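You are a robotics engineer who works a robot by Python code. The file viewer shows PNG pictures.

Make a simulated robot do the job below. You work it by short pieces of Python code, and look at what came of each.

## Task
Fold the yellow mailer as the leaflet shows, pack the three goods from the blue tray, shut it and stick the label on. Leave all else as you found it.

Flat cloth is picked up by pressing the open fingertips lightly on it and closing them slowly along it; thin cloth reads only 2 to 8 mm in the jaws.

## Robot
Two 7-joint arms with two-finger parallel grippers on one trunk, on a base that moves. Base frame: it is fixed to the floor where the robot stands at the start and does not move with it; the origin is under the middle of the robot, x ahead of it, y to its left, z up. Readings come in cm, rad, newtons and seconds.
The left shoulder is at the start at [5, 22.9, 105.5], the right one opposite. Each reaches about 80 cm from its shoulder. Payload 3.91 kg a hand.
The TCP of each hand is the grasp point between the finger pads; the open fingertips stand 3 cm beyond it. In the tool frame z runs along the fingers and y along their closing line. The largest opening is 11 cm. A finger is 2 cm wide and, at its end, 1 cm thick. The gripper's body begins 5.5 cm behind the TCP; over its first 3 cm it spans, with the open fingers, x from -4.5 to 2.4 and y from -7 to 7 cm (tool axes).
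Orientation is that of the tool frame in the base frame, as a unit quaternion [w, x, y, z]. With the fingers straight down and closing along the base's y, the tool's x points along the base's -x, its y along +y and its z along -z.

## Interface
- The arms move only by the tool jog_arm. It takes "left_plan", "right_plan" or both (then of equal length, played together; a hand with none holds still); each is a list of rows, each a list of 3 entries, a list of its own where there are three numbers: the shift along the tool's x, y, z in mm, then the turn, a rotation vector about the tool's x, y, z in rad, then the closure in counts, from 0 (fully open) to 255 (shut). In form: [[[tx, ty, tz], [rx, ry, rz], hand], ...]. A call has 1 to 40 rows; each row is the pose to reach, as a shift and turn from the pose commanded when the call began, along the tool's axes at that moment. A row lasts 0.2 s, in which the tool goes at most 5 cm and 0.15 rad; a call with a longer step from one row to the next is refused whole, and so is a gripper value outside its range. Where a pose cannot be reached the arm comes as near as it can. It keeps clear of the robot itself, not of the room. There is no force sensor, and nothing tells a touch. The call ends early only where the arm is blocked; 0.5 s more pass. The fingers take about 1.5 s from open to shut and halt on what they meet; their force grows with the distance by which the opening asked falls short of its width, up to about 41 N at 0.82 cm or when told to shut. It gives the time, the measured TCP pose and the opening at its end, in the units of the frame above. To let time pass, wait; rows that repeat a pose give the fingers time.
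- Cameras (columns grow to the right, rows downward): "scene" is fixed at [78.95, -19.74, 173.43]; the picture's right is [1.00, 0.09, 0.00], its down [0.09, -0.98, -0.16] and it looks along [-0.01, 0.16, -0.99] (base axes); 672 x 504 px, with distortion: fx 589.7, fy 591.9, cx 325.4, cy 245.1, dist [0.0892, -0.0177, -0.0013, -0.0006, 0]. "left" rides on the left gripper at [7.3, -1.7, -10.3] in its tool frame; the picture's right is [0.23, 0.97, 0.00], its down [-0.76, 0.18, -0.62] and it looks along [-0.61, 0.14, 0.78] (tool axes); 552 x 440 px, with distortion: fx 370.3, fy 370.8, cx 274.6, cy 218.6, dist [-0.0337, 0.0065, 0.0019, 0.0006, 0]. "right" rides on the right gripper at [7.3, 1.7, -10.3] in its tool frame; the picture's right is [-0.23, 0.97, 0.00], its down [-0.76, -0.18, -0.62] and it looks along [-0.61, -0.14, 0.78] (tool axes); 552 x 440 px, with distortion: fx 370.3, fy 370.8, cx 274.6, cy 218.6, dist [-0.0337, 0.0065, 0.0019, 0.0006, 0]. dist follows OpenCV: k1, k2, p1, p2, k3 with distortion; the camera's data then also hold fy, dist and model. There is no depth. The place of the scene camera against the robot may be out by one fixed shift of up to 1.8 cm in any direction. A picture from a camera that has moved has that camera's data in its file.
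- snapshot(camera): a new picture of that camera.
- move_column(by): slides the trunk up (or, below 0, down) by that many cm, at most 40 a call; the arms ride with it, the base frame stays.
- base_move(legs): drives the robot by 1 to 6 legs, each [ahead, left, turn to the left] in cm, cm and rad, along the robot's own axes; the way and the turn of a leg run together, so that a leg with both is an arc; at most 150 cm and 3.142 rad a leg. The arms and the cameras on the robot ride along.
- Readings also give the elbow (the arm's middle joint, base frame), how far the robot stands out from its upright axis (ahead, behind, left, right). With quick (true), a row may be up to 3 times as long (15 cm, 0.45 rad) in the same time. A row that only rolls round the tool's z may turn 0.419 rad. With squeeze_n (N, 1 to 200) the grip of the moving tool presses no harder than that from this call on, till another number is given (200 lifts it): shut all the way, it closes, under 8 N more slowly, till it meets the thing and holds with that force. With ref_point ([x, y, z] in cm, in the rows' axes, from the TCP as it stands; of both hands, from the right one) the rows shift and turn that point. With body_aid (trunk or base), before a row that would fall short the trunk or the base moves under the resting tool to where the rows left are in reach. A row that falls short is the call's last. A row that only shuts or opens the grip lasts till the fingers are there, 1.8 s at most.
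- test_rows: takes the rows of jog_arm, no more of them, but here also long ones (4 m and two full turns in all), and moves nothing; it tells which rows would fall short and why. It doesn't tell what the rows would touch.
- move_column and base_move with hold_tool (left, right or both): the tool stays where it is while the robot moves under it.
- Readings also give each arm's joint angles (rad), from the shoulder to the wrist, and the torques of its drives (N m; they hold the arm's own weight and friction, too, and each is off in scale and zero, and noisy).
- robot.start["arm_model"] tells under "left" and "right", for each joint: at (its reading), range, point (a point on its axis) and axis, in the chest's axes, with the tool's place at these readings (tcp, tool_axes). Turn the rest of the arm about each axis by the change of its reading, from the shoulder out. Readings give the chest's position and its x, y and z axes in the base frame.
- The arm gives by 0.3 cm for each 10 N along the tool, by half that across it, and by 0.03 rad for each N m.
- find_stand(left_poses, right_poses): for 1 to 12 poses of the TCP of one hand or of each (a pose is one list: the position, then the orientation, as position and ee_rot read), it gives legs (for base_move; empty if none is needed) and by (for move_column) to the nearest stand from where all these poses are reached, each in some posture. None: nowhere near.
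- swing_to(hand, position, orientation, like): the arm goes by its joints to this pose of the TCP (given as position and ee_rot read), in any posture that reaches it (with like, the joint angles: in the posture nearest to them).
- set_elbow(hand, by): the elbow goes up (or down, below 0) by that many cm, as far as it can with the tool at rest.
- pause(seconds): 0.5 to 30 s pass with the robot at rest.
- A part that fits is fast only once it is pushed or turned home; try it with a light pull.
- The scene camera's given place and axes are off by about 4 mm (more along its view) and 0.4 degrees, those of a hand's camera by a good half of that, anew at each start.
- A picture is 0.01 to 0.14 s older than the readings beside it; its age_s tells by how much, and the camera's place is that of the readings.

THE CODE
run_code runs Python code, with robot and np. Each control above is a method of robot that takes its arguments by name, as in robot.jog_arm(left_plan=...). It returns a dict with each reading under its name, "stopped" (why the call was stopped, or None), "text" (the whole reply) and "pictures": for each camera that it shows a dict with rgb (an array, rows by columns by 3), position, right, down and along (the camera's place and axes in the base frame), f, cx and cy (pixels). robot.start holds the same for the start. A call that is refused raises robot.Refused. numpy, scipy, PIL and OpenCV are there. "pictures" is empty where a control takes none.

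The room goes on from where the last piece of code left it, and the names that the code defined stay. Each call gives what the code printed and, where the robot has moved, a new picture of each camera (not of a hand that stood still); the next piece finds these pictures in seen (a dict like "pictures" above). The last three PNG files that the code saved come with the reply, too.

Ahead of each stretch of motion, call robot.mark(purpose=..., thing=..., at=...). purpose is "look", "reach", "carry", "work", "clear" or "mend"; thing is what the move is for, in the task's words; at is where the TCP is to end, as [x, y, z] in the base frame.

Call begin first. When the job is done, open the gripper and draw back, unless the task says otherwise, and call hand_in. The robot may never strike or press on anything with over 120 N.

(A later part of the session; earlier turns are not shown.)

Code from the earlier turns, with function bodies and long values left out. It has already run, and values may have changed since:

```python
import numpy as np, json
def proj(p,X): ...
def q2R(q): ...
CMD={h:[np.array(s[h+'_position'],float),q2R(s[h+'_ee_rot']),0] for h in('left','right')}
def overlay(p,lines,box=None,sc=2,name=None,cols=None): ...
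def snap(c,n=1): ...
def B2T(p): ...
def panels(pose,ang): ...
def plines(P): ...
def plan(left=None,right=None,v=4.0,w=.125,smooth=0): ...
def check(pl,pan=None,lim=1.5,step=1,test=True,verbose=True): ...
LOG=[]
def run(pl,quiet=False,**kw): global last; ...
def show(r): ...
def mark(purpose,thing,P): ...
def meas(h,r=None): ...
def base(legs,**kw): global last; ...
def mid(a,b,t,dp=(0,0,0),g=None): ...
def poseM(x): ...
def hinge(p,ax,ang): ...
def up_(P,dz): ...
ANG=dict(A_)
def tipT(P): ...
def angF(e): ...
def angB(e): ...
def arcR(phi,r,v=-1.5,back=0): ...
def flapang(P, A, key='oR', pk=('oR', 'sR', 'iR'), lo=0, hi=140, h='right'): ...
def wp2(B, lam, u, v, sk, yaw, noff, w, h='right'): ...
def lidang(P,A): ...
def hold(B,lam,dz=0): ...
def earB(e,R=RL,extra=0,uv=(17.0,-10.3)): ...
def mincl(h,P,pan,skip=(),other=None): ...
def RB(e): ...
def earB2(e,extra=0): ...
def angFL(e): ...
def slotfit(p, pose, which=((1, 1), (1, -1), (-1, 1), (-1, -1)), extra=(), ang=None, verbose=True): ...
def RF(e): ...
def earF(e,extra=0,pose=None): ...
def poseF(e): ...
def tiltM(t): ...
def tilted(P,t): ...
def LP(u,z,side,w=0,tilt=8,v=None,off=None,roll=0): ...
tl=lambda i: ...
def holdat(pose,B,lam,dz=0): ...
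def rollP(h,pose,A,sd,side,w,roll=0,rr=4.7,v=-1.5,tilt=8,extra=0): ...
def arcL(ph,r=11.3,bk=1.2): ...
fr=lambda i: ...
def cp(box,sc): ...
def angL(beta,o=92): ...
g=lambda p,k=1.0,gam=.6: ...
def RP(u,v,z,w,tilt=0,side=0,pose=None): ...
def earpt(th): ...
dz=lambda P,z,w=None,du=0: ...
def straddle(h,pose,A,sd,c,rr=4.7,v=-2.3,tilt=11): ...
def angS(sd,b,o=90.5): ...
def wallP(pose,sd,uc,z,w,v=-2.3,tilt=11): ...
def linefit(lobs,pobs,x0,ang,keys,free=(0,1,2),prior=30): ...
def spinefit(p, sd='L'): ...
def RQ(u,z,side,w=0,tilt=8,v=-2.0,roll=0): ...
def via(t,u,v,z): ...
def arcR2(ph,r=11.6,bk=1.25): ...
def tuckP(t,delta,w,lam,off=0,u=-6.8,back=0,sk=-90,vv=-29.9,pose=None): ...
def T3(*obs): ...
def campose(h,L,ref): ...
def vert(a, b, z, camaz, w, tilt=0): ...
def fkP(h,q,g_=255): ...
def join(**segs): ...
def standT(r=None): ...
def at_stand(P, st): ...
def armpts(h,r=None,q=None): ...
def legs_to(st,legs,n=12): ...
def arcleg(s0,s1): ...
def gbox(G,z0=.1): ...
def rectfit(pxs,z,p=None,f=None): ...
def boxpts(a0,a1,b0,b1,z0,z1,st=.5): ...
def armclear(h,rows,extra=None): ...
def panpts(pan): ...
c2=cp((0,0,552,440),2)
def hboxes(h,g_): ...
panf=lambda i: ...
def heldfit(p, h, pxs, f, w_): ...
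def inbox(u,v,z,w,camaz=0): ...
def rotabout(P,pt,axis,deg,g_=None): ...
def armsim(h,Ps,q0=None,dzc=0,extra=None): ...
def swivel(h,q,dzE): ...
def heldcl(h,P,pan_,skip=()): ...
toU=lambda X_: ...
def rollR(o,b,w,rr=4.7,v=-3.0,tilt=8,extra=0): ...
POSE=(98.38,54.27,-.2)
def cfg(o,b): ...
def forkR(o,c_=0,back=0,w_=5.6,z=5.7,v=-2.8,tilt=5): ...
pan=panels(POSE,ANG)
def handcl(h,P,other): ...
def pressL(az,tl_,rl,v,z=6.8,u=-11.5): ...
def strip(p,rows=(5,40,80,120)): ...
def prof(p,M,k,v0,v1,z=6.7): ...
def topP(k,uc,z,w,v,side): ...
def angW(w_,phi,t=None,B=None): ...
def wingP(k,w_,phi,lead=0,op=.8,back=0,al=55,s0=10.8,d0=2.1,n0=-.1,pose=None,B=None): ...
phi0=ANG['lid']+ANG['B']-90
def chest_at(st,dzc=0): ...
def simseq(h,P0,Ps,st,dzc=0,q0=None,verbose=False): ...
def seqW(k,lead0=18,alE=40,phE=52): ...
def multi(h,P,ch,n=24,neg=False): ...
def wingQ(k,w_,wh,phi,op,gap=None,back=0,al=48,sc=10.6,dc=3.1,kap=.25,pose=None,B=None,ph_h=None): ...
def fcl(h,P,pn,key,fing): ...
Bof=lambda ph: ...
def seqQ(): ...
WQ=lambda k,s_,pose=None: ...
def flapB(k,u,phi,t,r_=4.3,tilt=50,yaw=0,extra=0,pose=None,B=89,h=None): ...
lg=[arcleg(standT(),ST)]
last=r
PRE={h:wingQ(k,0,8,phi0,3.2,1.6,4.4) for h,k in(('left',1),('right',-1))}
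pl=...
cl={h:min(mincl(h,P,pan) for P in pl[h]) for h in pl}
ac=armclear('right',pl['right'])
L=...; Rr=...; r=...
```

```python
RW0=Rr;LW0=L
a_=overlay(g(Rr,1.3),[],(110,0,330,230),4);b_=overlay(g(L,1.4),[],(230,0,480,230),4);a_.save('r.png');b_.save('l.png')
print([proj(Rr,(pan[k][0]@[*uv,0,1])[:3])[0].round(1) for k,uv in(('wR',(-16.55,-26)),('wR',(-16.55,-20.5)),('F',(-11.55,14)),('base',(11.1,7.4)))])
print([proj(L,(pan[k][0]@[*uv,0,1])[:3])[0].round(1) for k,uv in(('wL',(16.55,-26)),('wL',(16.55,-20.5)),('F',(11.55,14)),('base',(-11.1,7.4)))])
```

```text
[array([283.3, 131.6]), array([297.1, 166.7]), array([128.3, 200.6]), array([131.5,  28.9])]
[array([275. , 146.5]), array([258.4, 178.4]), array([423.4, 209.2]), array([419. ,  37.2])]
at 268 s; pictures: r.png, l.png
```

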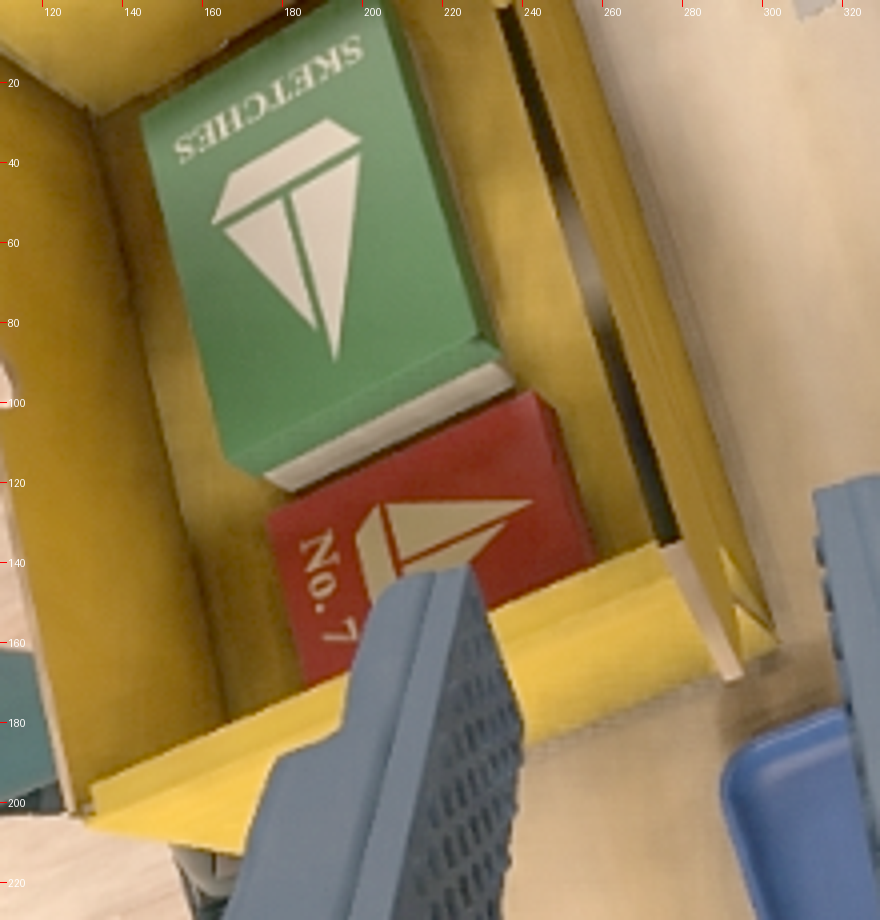

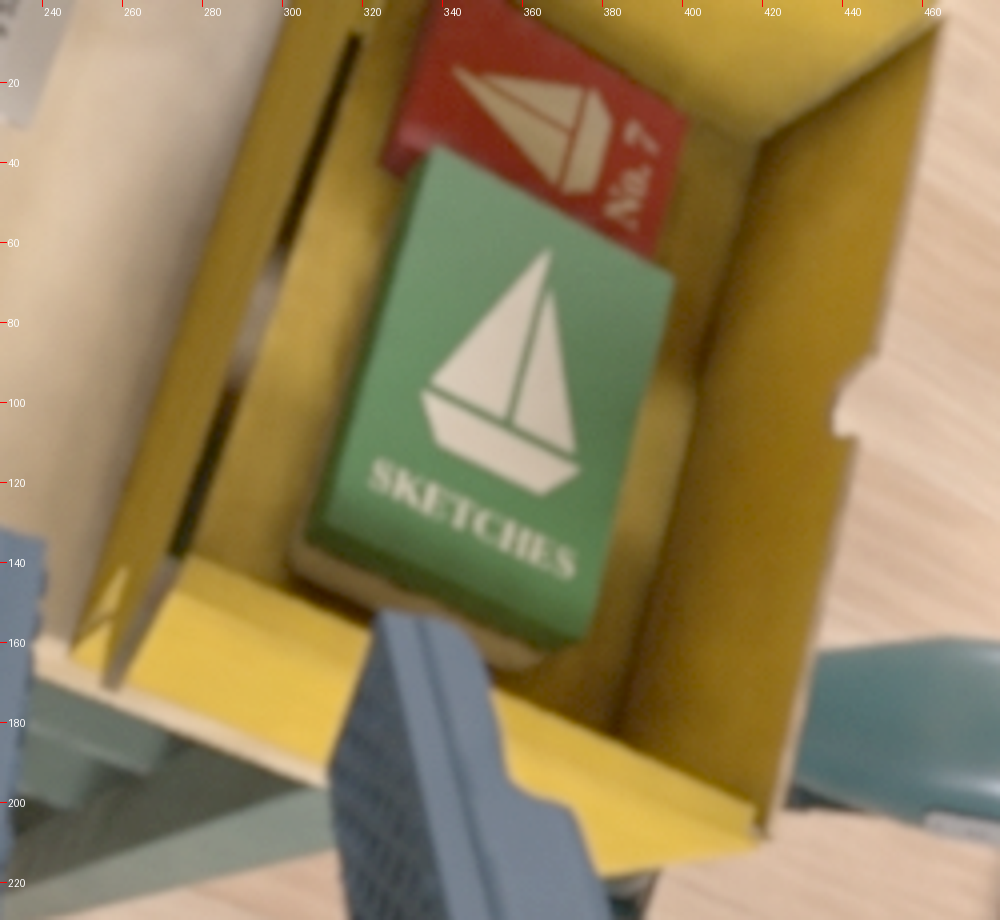

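```python
cR=cp((110,0,330,230),4);cL=cp((230,0,480,230),4)
oR_=[(RW0,'wR',(-16.55,-26,0),cR(665,543)),(RW0,'wR',(-16.55,-20.5,0),cR(733,680)),(RW0,'wR',(-10.85,-28,0),cR(505,8)),(RW0,'F',(-11.55,14,0),cR(70,815)),(RW0,'base',(11.1,7.35,0),cR(98,116)),(RW0,'sR',(-19.3,7.2,-.1),cR(90,787))]
oL_=[(LW0,'wL',(16.55,-26,0),cL(172,558)),(LW0,'wL',(16.55,-20.5,0),cL(110,688)),(LW0,'wL',(10.85,-28,0),cL(357,35)),(LW0,'F',(11.55,14,0),cL(766,838)),(LW0,'base',(-11.1,7.35,0),cL(762,145)),(LW0,'sL',(19.3,7.2,-.1),cL(757,802)),(LW0,'F',(-11.55,14,0),cL(940,20))]
xa,aa=linefit([],oR_+oL_,POSE,ANG,['lid','wL','wR'],prior=3)
PH={}
for h,o_ in(('left',oL_),('right',oR_)):
    x_,a_=linefit([],o_[:3]*3+o_[3:],xa[:3],{**aa,'wL':0,'wR':0},[],free=(0,1,3));PH[h]=poseM(x_)
ANG['lid']=aa['lid'];phi0=ANG['lid']+ANG['B']-90;POSE=tuple(xa[:3].round(2));print(POSE,phi0)
```

```text
[98.26 54.27 -0.85  0.    0.    0.  ] {'lid': -4.5, 'wL': -0.2, 'wR': 1.6} res [ 1.4  4.  -0.3  2.8 -0.  -3.8  0.2 -1.8 -1.3 -0.   0.6 -0.9 -0.1  0.9
 -0.7  2.1  2.2 -5.9  1.4 -0.7 -0.4  1.5 -1.5  2.2  2.7 -1.4  0.  -0.1
  0.5]
[97.96 54.41 -0.85 -0.61  0.    0.  ] {} res [ 0.4  0.3  0.1  0.6  0.2 -1.   0.4  0.3  0.1  0.6  0.2 -1.   0.4  0.3
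  0.1  0.6  0.2 -1.  -1.5 -2.4 -2.6  2.7 -4.4  0.5 -0.6  0.5]
[98.61 54.5  -0.85 -0.5   0.    0.  ] {} res [ 1.8  1.1 -0.4 -0.3 -1.6 -0.3  1.8  1.1 -0.4 -0.3 -1.6 -0.3  1.8  1.1
 -0.4 -0.3 -1.6 -0.3  1.4 -3.9 -0.5  0.8  1.6 -2.8]
(np.float64(98.26), np.float64(54.27), np.float64(-0.85)) -10.17513428994603
at 268 s; pictures: none, as the robot has not moved
```

```python
pan=panels(POSE,ANG);SQ=seqQ()
def wplan(seq,vs):
    return plan(left=[(*WQ(1,s_),v_) for s_,v_ in zip(seq,vs)],right=[(*WQ(-1,s_),v_) for s_,v_ in zip(seq,vs)],w=.11)
pl=wplan(SQ[1:9],[1.6,.12,1.1,1.1,1.1,.8,.7,.7]);print(len(pl['left']))
for P in pl['right']:print(tipT(P),round(11.02*(1-P[2]/255),2),end='; ')
check(pl,None,verbose=False,test=True)
```

```text
19
[81.9 44.6 18. ] 3.2; [83.1 44.7 16.9] 3.2; [83.8 44.8 16.1] 2.78; [83.7 44.8 16.1] 1.42; [83.7 45.1 16.2] 0.61; [83.8 45.7 16.2] 0.61; [83.9 46.4 16.3] 0.61; [84.  47.1 16.3] 0.61; [84.1 47.8 16.3] 0.61; [84.3 48.5 16.2] 0.61; [84.5 49.2 16.2] 0.61; [84.8 49.8 16.1] 0.61; [85.1 50.5 15.9] 0.61; [85.6 51.1 15.8] 0.98; [86.2 51.7 15.7] 1.45; [86.7 52.3 15.6] 1.95; [87.4 52.9 15.4] 2.62; [88.  53.5 15.3] 3.21; [88.5 54.2 15. ] 3.72; left rows 19 min joint margin 0.33 end q [ 1.88  0.95 -1.62  1.97 -1.5   0.84  0.18]
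right rows 19 min joint margin 0.41 end q [ 2.15  0.91 -1.94  2.   -1.44  0.68  0.25]
every row is in reach
at 268 s; pictures: scene
```

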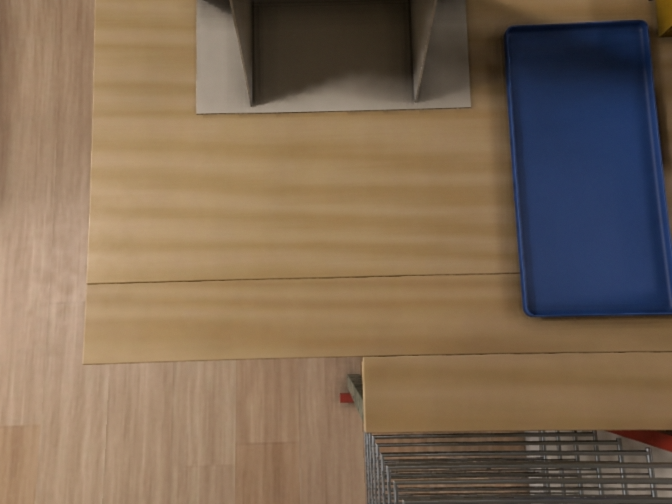

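```python
pl=wplan(SQ[1:6],[1.6,.09,1.1,1.1,1.1])
mark('work','lid wings, folded in',pl['right'][-1])
r=run(pl)
Rr=snap('right',2);L=snap('left',2);pn=panels(POSE,angW(52,7,B=Bof(7)));overlay(g(Rr,1.2),plines(pn),None,2,'r.png');overlay(g(L,1.2),plines(pn),None,2,'l.png')
```

```text
t 271.8 stopped None chest [129.71, 89.86, 105.4]
left tipT [111.29  50.13  15.75] errT [ 0.01 -0.1  -0.17] 0.004 w 0.64 q [ 1.96  0.91 -1.68  1.95 -1.79  0.95  0.68] tau [7.87, -1.68, 7.9, -1.51, -0.3, -0.28, -0.02]
right tipT [85.17 50.57 15.77] errT [ 0.04 -0.04 -0.16] 0.005 w 0.65 q [ 2.27  0.83 -2.06  1.97 -1.73  0.77  0.81] tau [11.57, -3.27, 5.38, -2.47, -0.39, -0.26, 0.1]
at 272 s; pictures: scene, right, left, r.png, l.png
```

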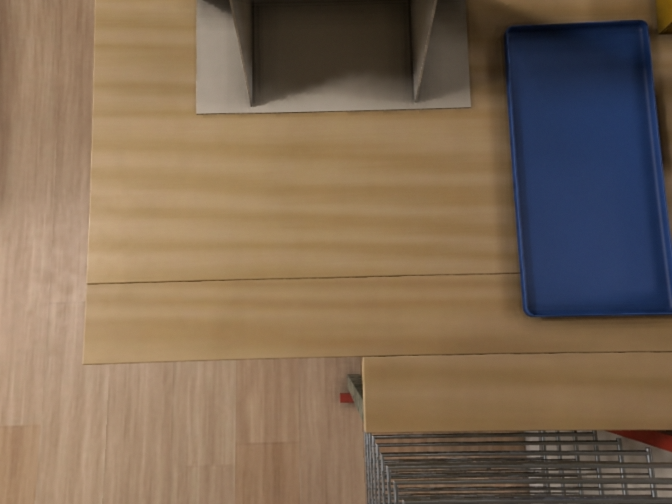

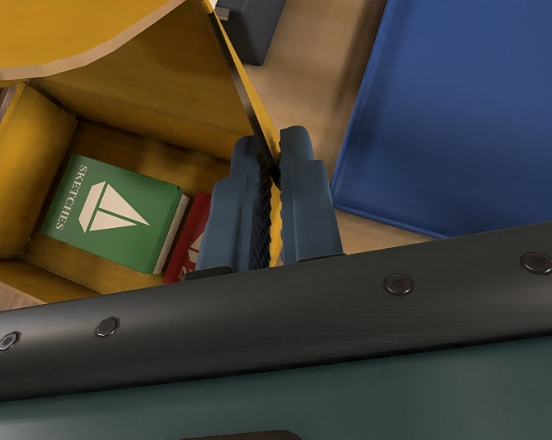

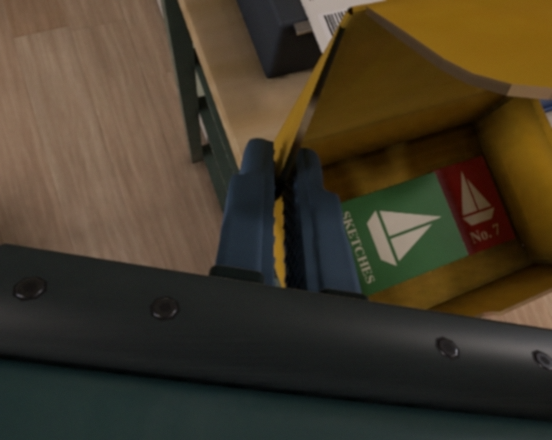

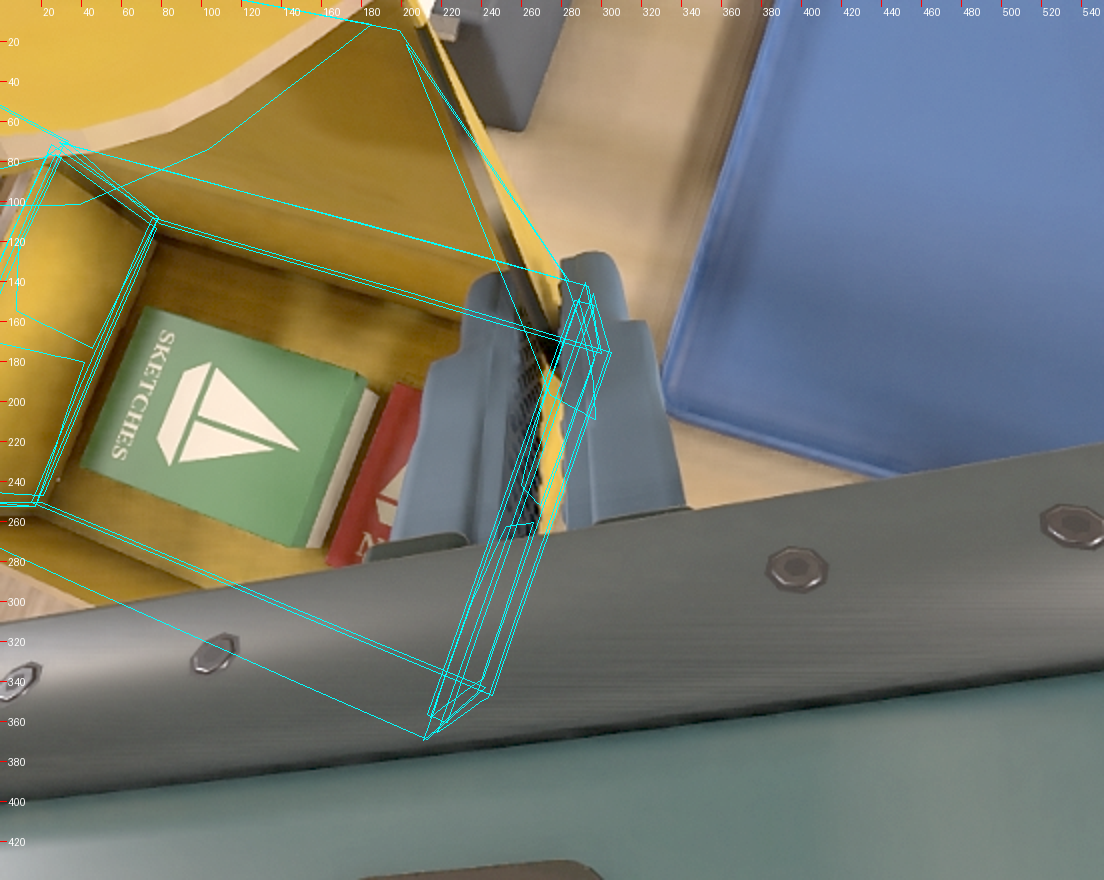

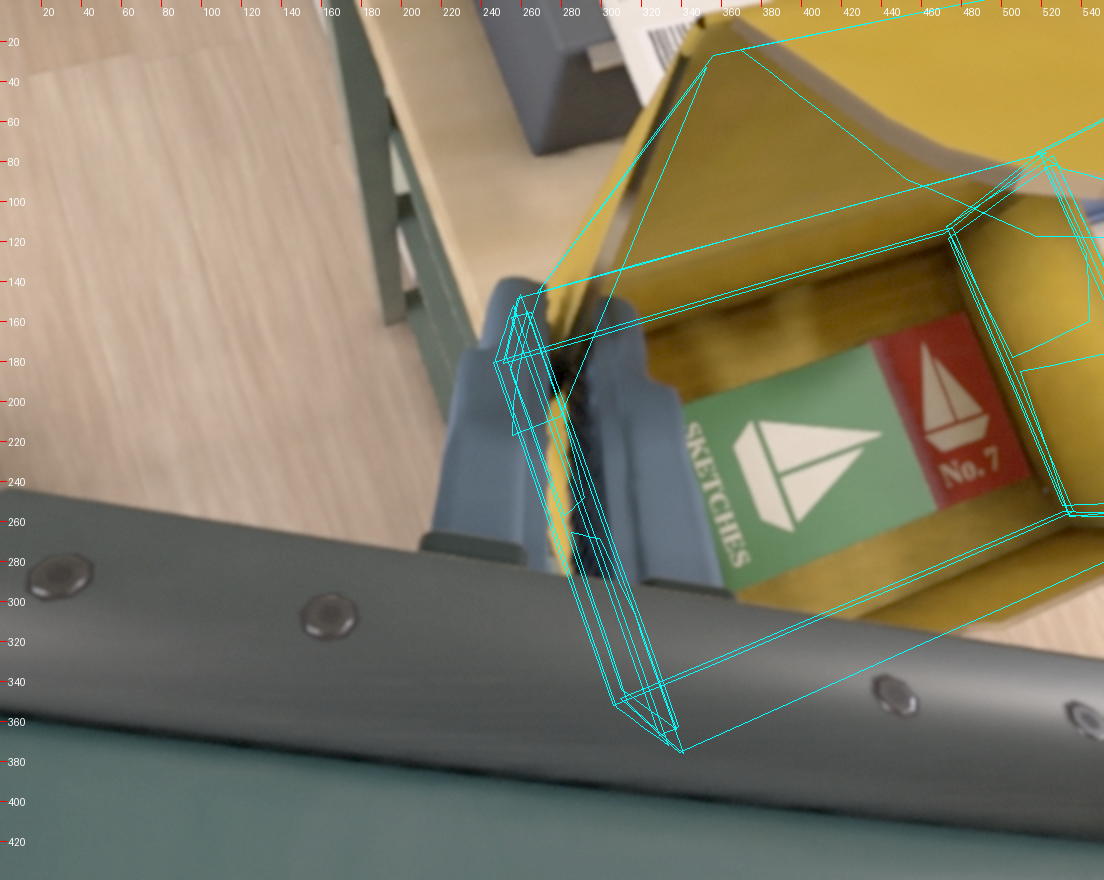

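```python
RW1=Rr;LW1=L
overlay(g(Rr,1.7,.6),[],(0,0,310,310),4).save('r.png');overlay(g(L,1.8,.6),[],(242,0,552,320),4).save('l.png')
```

```text
at 272 s; pictures: r.png, l.png
```

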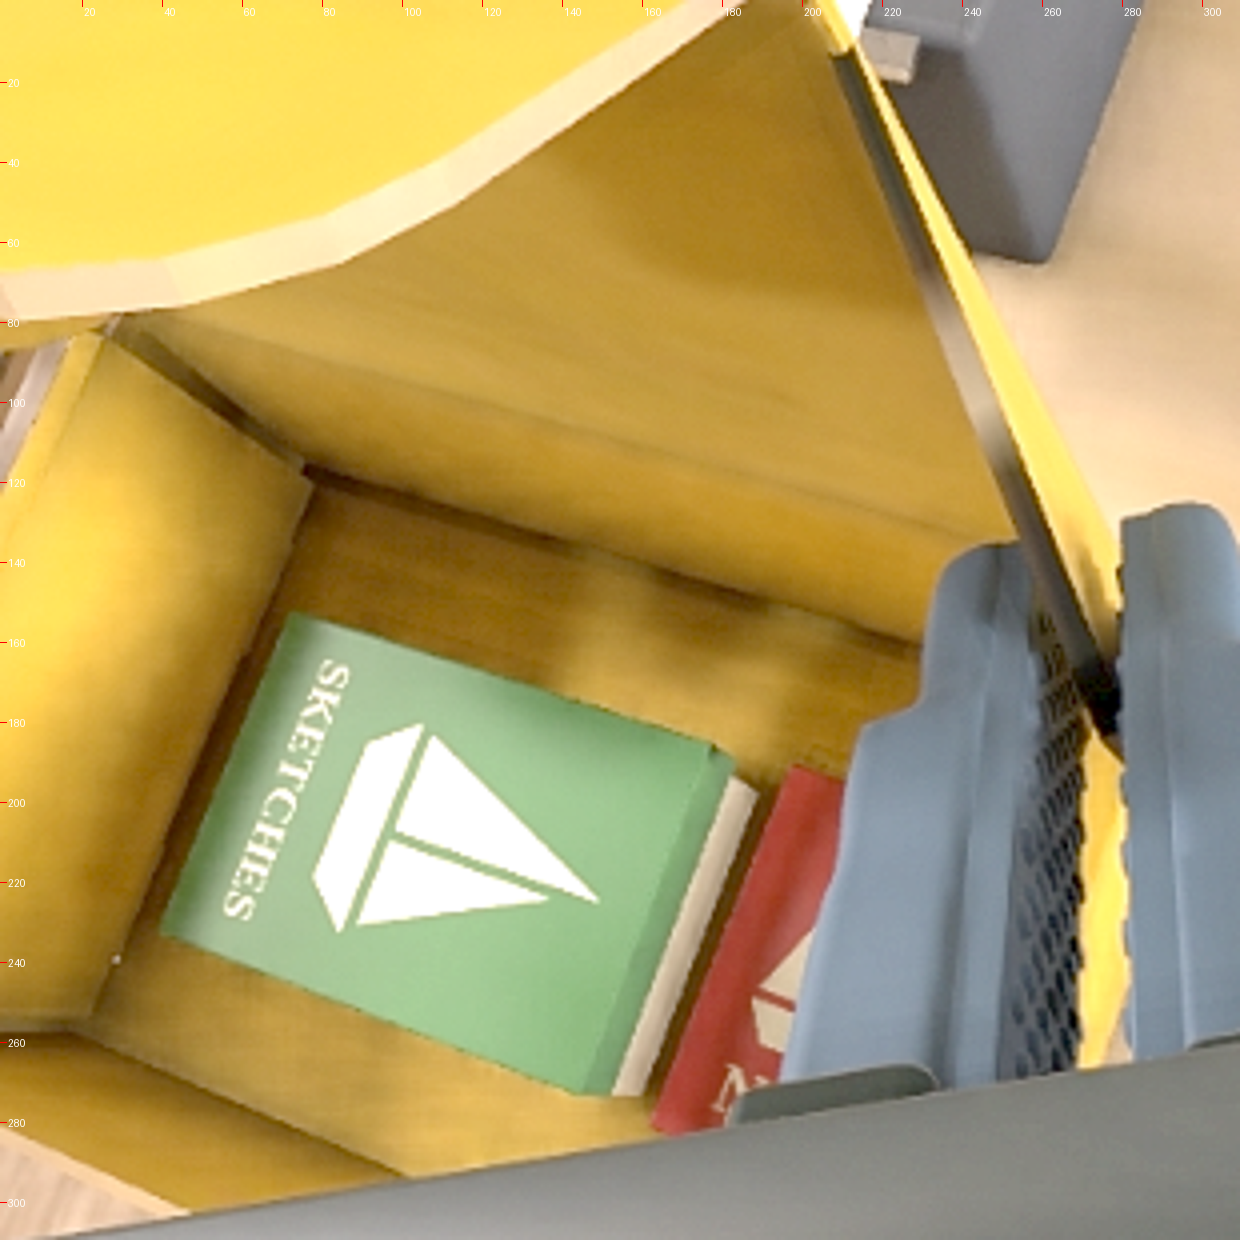

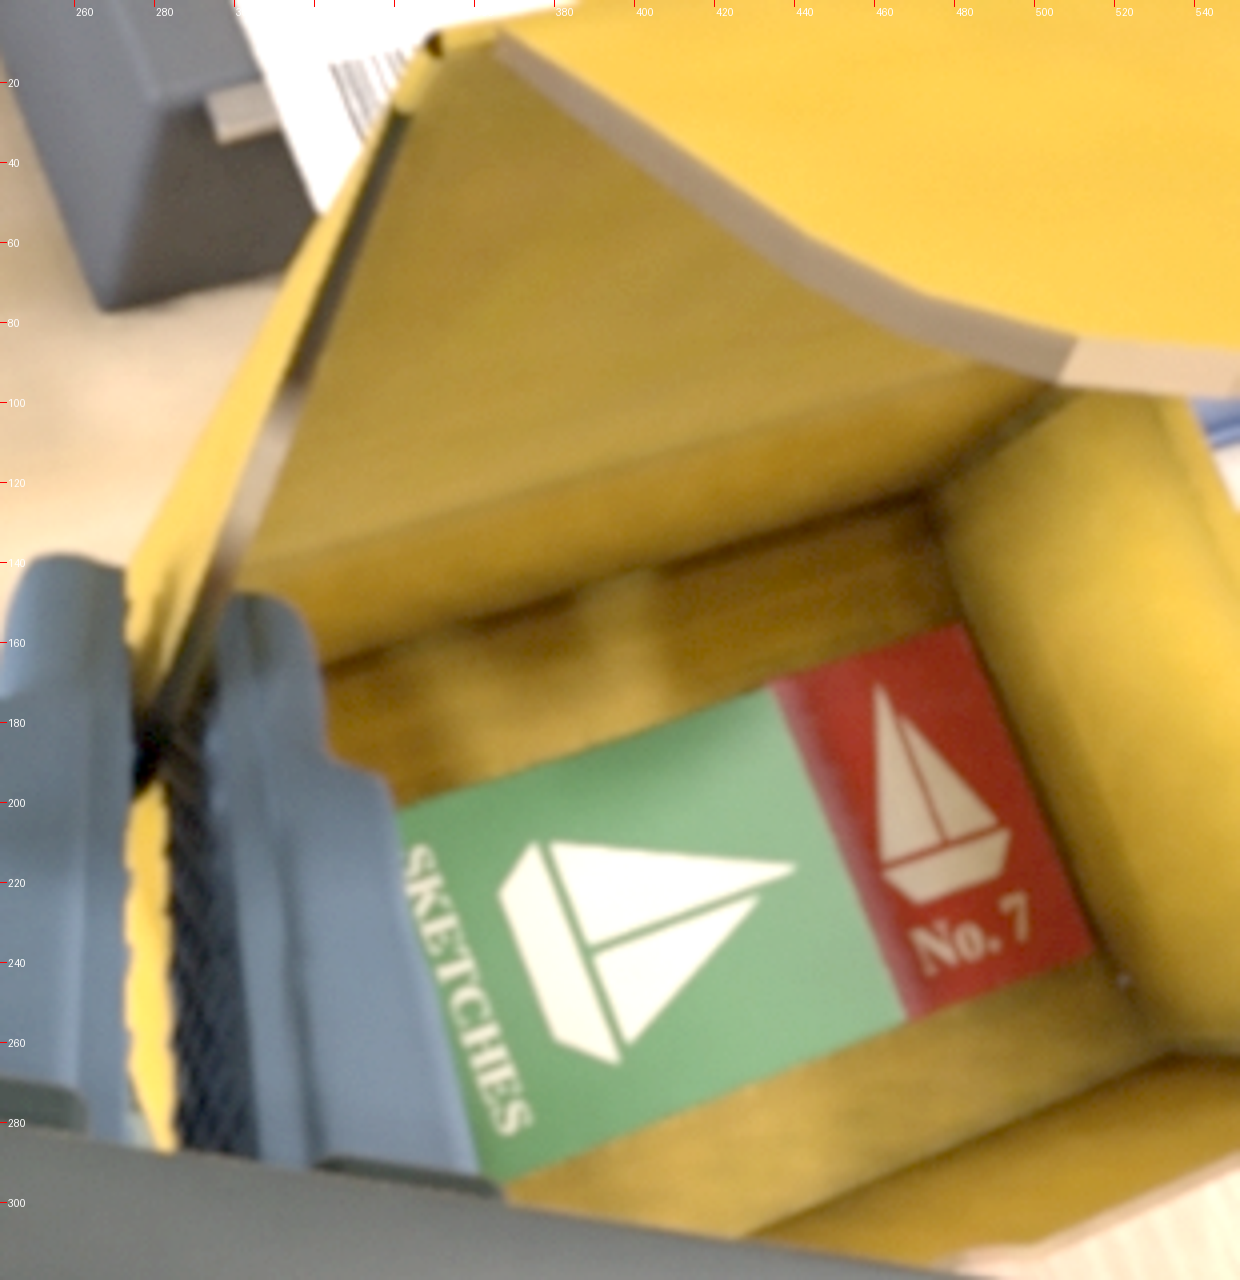

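```python
cR=cp((0,0,310,310),4);cL=cp((242,0,552,320),4)
po_=[(RW1,'base',(11.3,7.35,0),cR(76,1032)),(RW1,'base',(11.3,-7.35,0),cR(306,470)),(RW1,'sL',(19.3,-7.2,-.1),cR(100,335)),(RW1,'wR',(-10.95,-27.9,0),cR(842,55)),(RW1,'wR',(-16.55,-26,0),cR(1108,715)),
 (LW1,'base',(-11.3,7.35,0),cL(1172,1050)),(LW1,'base',(-11.3,-7.35,0),cL(930,490)),(LW1,'wL',(10.95,-27.9,0),cL(403,112)),(LW1,'lid',(10.85,-28.5,0),cL(434,44)),(LW1,'wL',(16.55,-26,0),cL(148,765))]
lo_=[(RW1,'base',(-5,7.35,0),(10,7.35,0),[cR(410,1175)]),(RW1,'base',(-5,-7.35,0),(10,-7.35,0),[cR(915,655)]),(LW1,'base',(-5,7.35,0),(10,7.35,0),[cL(745,1232)]),(LW1,'base',(-5,-7.35,0),(10,-7.35,0),[cL(330,668)]),
 (RW1,'lid',(-5,-13.95,.05),(10,-13.95,.05),[cR(400,382),cR(980,540)]),(LW1,'lid',(-5,-13.95,.05),(10,-13.95,.05),[cL(300,555),cL(900,388)]),(RW1,'F',(-5,14,0),(10,14,0),[cR(0,1137),cR(180,1212)]),(LW1,'F',(-5,14,0),(10,14,0),[cL(1230,1168),cL(1050,1247)]),
 (RW1,'tuck',(-8,-34.55,0),(8,-34.55,0),[cR(2,295)]),(LW1,'tuck',(-8,-34.55,0),(8,-34.55,0),[cL(1100,365),cL(1230,375)])]
x,a=linefit(lo_,po_,POSE,angW(52,7,B=Bof(7)),['B','lid','wL','wR','tuck'],prior=10);print('phi',a['B']+a['lid']-90)
pn=panels(tuple(x[:3]),a)
for h,k,key in(('left',1,'wL'),('right',-1,'wR')):
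    m=meas(h);M=pn[key][0];sy=-np.sign(m[1].apply([0,1,0])@M[:3,2]);c_=(np.linalg.inv(M)@[*(m[0]+m[1].apply([.9,sy*.38,2.95])),1]);print(h,'outer corner s,d,n',round(-c_[1]-13.95,2),round(k*c_[0]-10.85,2),round(c_[2],2))
overlay(g(Rr,1.2),plines(pn),None,2,'r.png')
```

```text
[98.31 54.9  -0.91  0.    0.    0.  ] {'B': 82.7, 'lid': 10.9, 'wL': 52.5, 'wR': 51.6, 'tuck': 51.9} res [-1.   2.2 -1.2  1.   0.6 -0.1  0.5  0.3  0.1 -1.3  0.1 -0.6  0.5 -7.5
  1.6 -0.6  0.8  2.2 -0.9  1.8  1.  -1.1 -2.   0.6  6.3 -1.4  1.8 -1.3
 -0.9  2.  -4.7 -0.5 -0.3 -0.6  5.2 -0.3 -0.1  0.1 -0.  -0.1]
phi 3.6096123740211112
left outer corner s,d,n 10.29 3.26 -0.51
right outer corner s,d,n 10.32 3.3 -0.46
at 272 s; pictures: r.png
```

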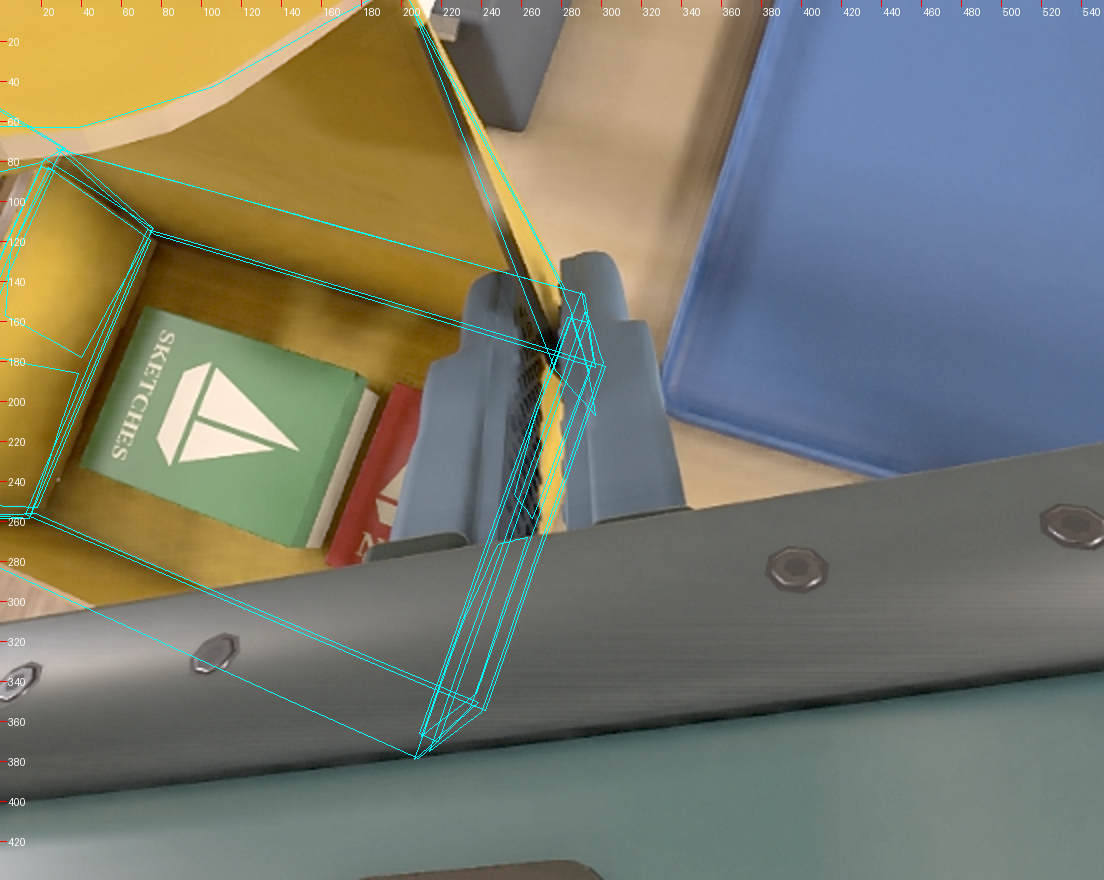

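```python
POSE=tuple(x[:3].round(2));ANG['B']=83.
def WQ(k,s_,pose=None,sc=10.3,dc=3.3,B=83.):
    P=wingQ(k,*s_[:6],kap=.2,B=B,pose=pose,sc=sc,dc=dc);return (P[0]+[0,0,s_[6] if len(s_)>6 else 0],P[1],P[2])
def lagg(pl):
    return {h:[(P[0],P[1],(pl[h][i-1][2] if i else CMD[h][2])) for i,P in enumerate(pl[h])][:-1]+[pl[h][-1]] for h in pl}
print(tipT(WQ(-1,(52,62,3.6,.6,None,0))),tipT(meas('right')),tipT(WQ(1,(52,62,3.6,.6,None,0))),tipT(meas('left')))
S2=[(66,58,4.5,1.8,None,0,.1),(82,48,6,3,None,0,.1),(97,40,9,3.7,None,0,.0),(97,38,20,3.7,None,0,-.2)]
pl=lagg(wplan(S2,[.7,.7,.7,.7]));print(len(pl['left']));check(pl,None,verbose=False,test=False)
mark('work','lid wings, folded in',pl['right'][-1])
r=run(pl)
Rr=snap('right',2);L=snap('left',2);pn=panels(POSE,angW(97,20,B=83));overlay(g(Rr,1.2),plines(pn),None,2,'r.png');overlay(g(L,1.2),plines(pn),None,2,'l.png')
```

```text
[85.1 50.5 15.8] [85.2 50.6 15.8] [111.4  50.1  15.8] [111.3  50.1  15.7]
9
left rows 9 min joint margin 0.49 end q [ 1.87  0.99 -1.63  2.02 -1.52  0.8   0.15]
right rows 9 min joint margin 0.47 end q [ 2.17  0.94 -1.99  2.05 -1.46  0.63  0.23]
t 274.8 stopped None chest [129.63, 89.92, 105.58]
left tipT [108.16  54.86  13.64] errT [ 0.09 -0.1  -0.24] 0.004 w 3.69 q [ 1.85  1.   -1.63  2.02 -1.53  0.79  0.15] tau [6.94, -1.84, 8.03, -1.5, -0.01, -0.48, -0.1]
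right tipT [88.52 55.29 13.79] errT [-0.04  0.01 -0.09] 0.003 w 3.73 q [ 2.15  0.94 -1.97  2.05 -1.48  0.63  0.24] tau [10.78, -4.88, 5.52, -1.3, -0.08, -0.86, 0.05]
at 275 s; pictures: scene, right, left, r.png, l.png
```

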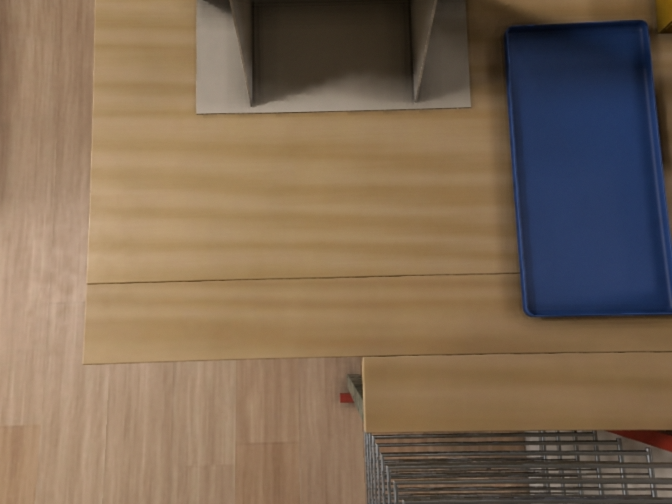

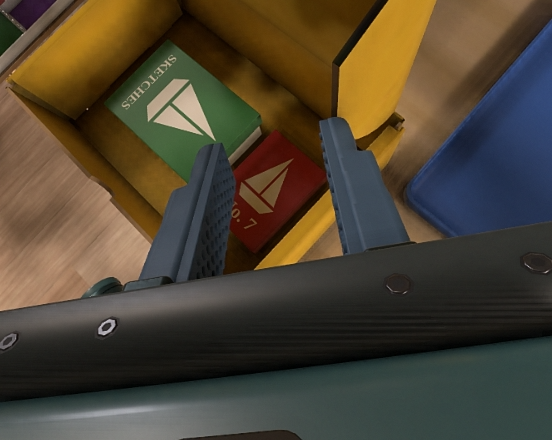

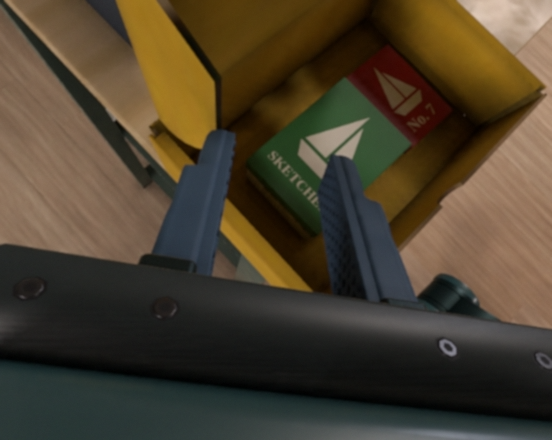

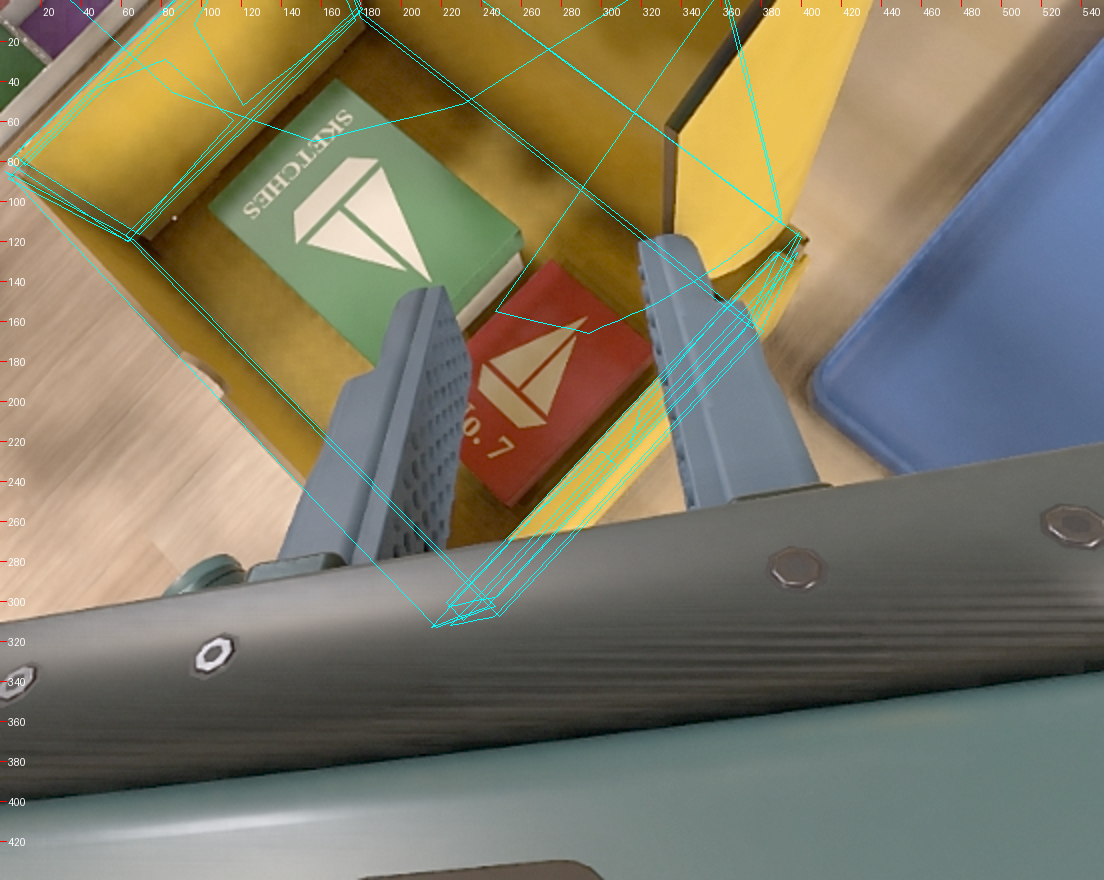

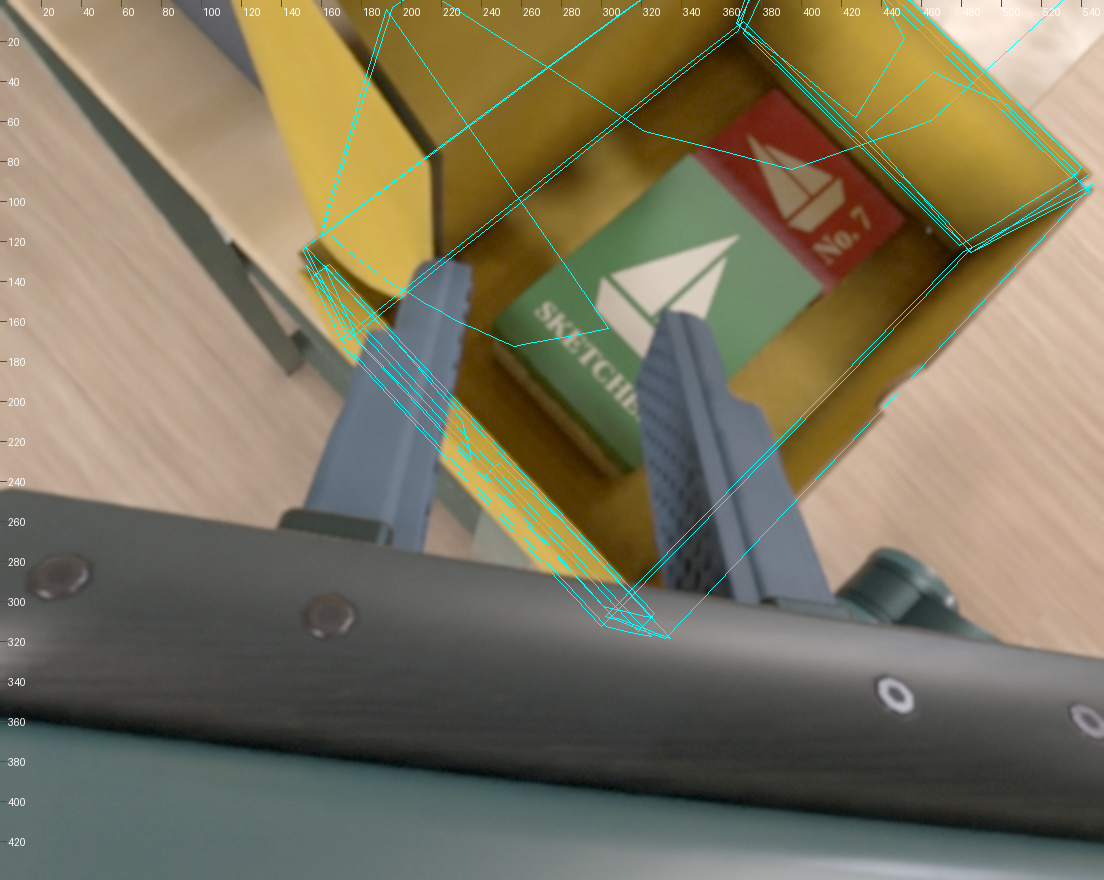

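```python
RW2=Rr;LW2=L
overlay(g(Rr,1.5,.6),[],(200,0,450,200),5).save('r.png');overlay(g(L,1.6,.6),[],(100,0,350,200),5).save('l.png')
```

```text
at 275 s; pictures: r.png, l.png
```

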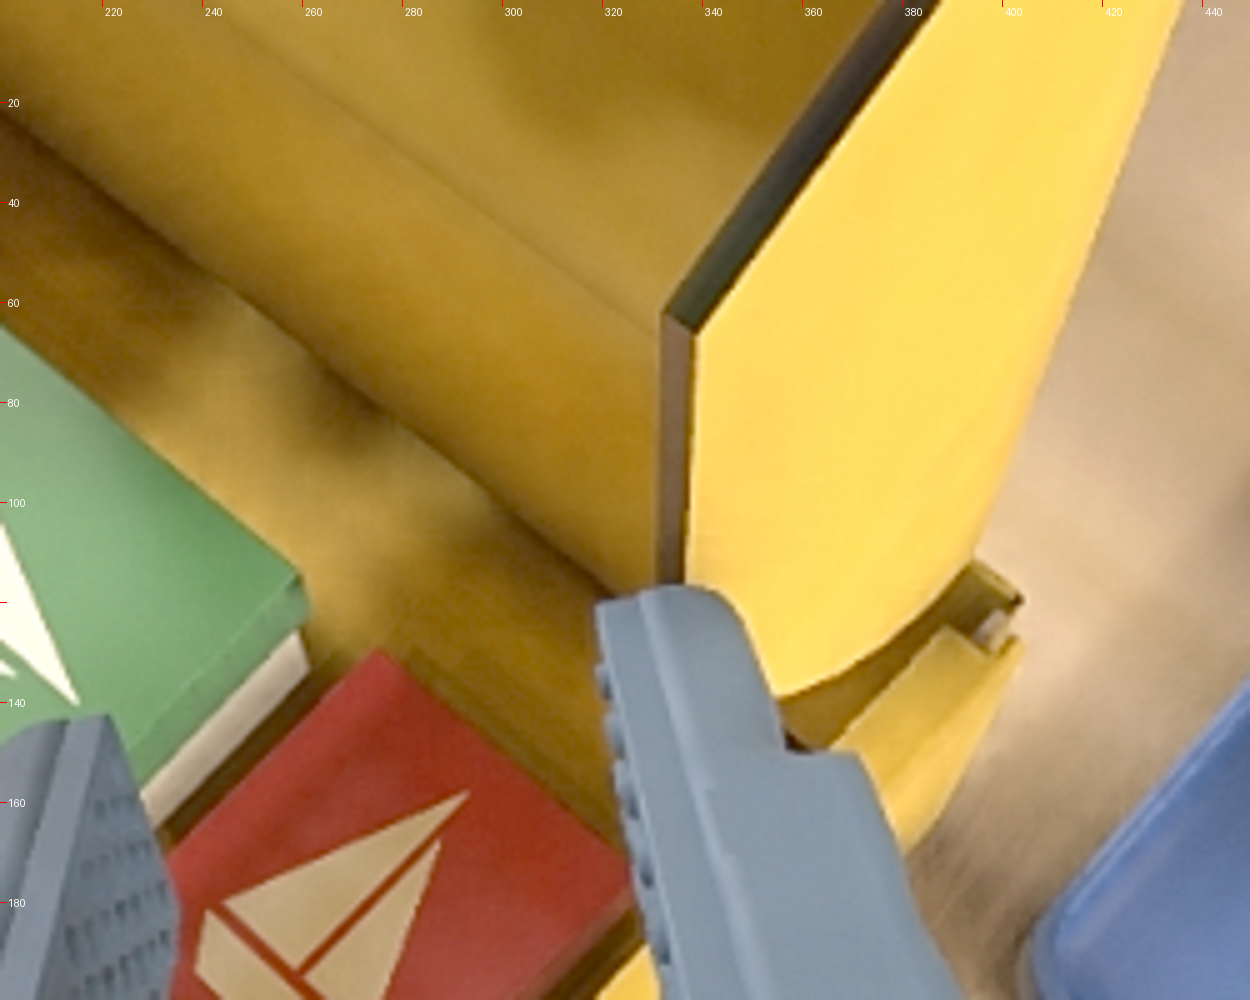

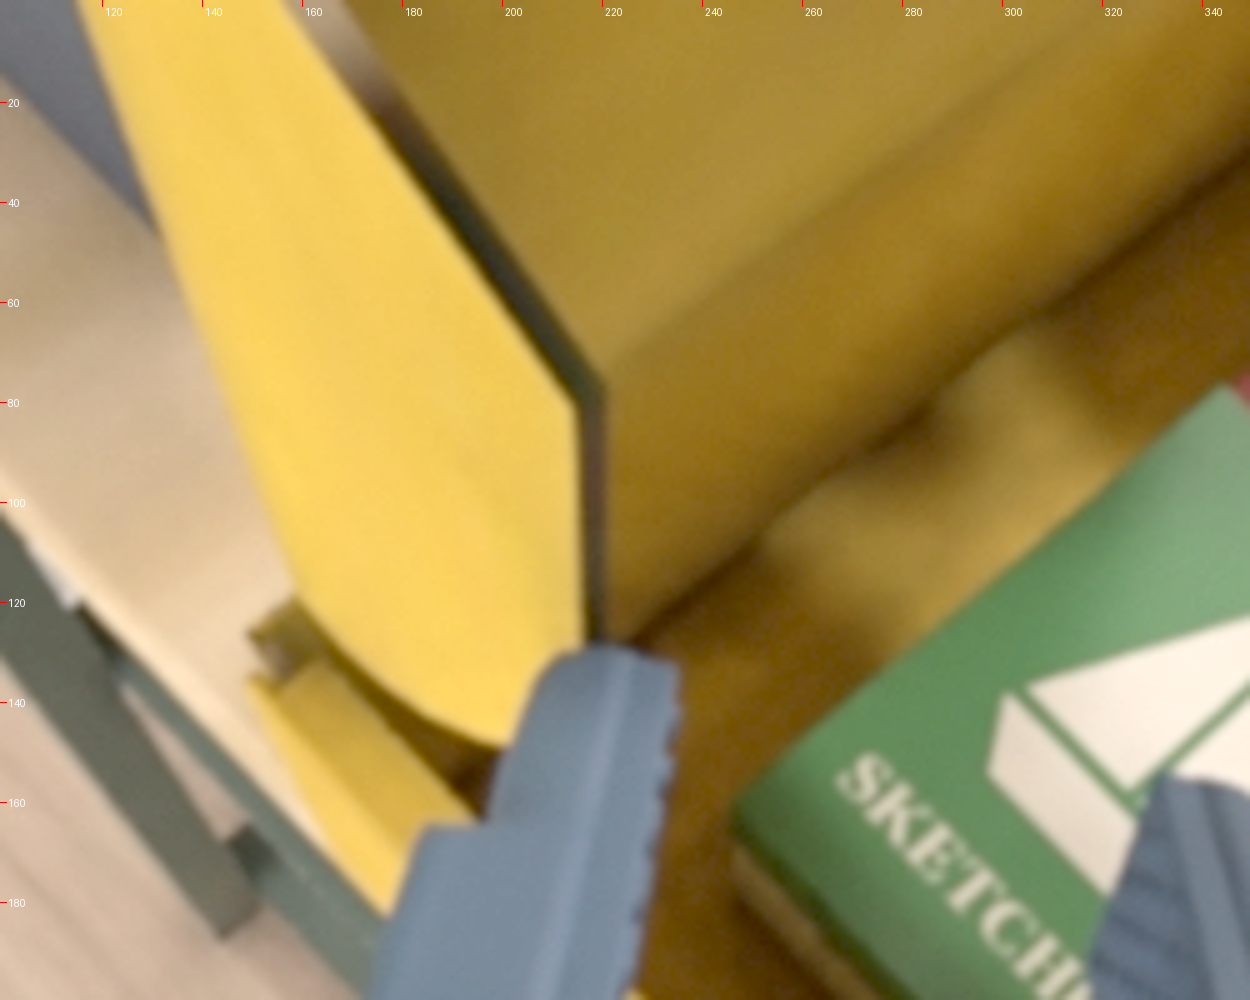

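```python
cR=cp((200,0,450,200),5);cL=cp((100,0,350,200),5)
po_=[(RW2,'wR',(-16.55,-26,-.05),cR(680,322)),(LW2,'wL',(16.55,-26,-.05),cL(592,392)),(RW2,'sR',(-19.3,-7.2,-.1),cR(950,628)),(LW2,'sL',(19.3,-7.2,-.1),cL(318,662)),(RW2,'B',(-11.55,-13.95,0),cR(1018,598)),(LW2,'B',(11.55,-13.95,0),cL(255,636)),
 (RW2,'F',(11.55,14,0),c2(18,172)),(LW2,'F',(-11.55,14,0),c2(1090,188))]
lo_=[(RW2,'wR',(-16.55,-26,-.05),(-16.55,-20.5,-.05),[cR(672,575)]),(LW2,'wL',(16.55,-26,-.05),(16.55,-20.5,-.05),[cL(596,640)]),(RW2,'wR',(-16.55,-26,-.05),(-10.95,-27.9,-.05),[cR(910,2)]),(LW2,'wL',(16.55,-26,-.05),(10.95,-27.9,-.05),[cL(310,2)]),
 (RW2,'wR',(-10.95,-15,-.15),(-10.95,-27.9,-.15),[cR(1180,2),cR(1040,380)]),(LW2,'wL',(10.95,-15,-.15),(10.95,-27.9,-.15),[cL(80,2),cL(220,385)]),
 (RW2,'base',(-5,-7.35,0),(10,-7.35,0),[cR(0,110),cR(600,585)]),(LW2,'base',(-5,-7.35,0),(10,-7.35,0),[cL(1240,150),cL(650,635)]),(RW2,'lid',(-5,-13.95,.05),(10,-13.95,.05),[cR(240,42),cR(640,325)]),(LW2,'lid',(-5,-13.95,.05),(10,-13.95,.05),[cL(1030,50),cL(620,360)])]
x,a=linefit(lo_,po_,POSE,angW(92,3,B=83),['B','lid','wL','wR'],prior=20);print('phi',a['B']+a['lid']-90)
pn=panels(tuple(x[:3]),a)
def rel(h,key,pn,pts,k):
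    m=meas(h);M=pn[key][0];o=[]
    for p_ in pts:c_=np.linalg.inv(M)@[*(m[0]+m[1].apply(p_)),1];o.append((round(-c_[1]-13.95,2),round(k*c_[0]-10.85,2),round(c_[2],2)))
    return np.array(o)
print(rel('left','wL',pn,[(.9,-1.9,2.95),(-.9,-1.9,2.95),(.9,-2.5,2.95)],1),rel('right','wR',pn,[(.9,1.9,2.95),(-.9,1.9,2.95),(.9,2.5,2.95)],-1))
overlay(g(Rr,1.2),plines(pn),None,2,'r.png')
```

```text
[98.29 54.9  -0.73  0.    0.    0.  ] {'B': 82.8, 'lid': 9.3, 'wL': 86.5, 'wR': 87.4} res [-0.4  1.1 -1.1  2.5 -3.2 -2.7  3.   1.7 -0.3  0.3  0.3  2.7  1.6  0.2
 -0.4  0.2  0.2  0.2 -0.4 -0.3 -2.9 -1.3  1.7 -0.9 -2.6 -1.7  0.5 -2.
 -6.5  0.5  1.2 -2.4 -0.  -0.  -0.3 -0.2]
phi 2.0806140957260055
[[ 8.36  6.18  0.49]
 [ 6.99  6.93 -0.42]
 [ 8.38  5.73  0.09]] [[ 8.51  6.37  0.47]
 [ 7.14  7.11 -0.44]
 [ 8.52  5.91  0.08]]
at 275 s; pictures: r.png
```

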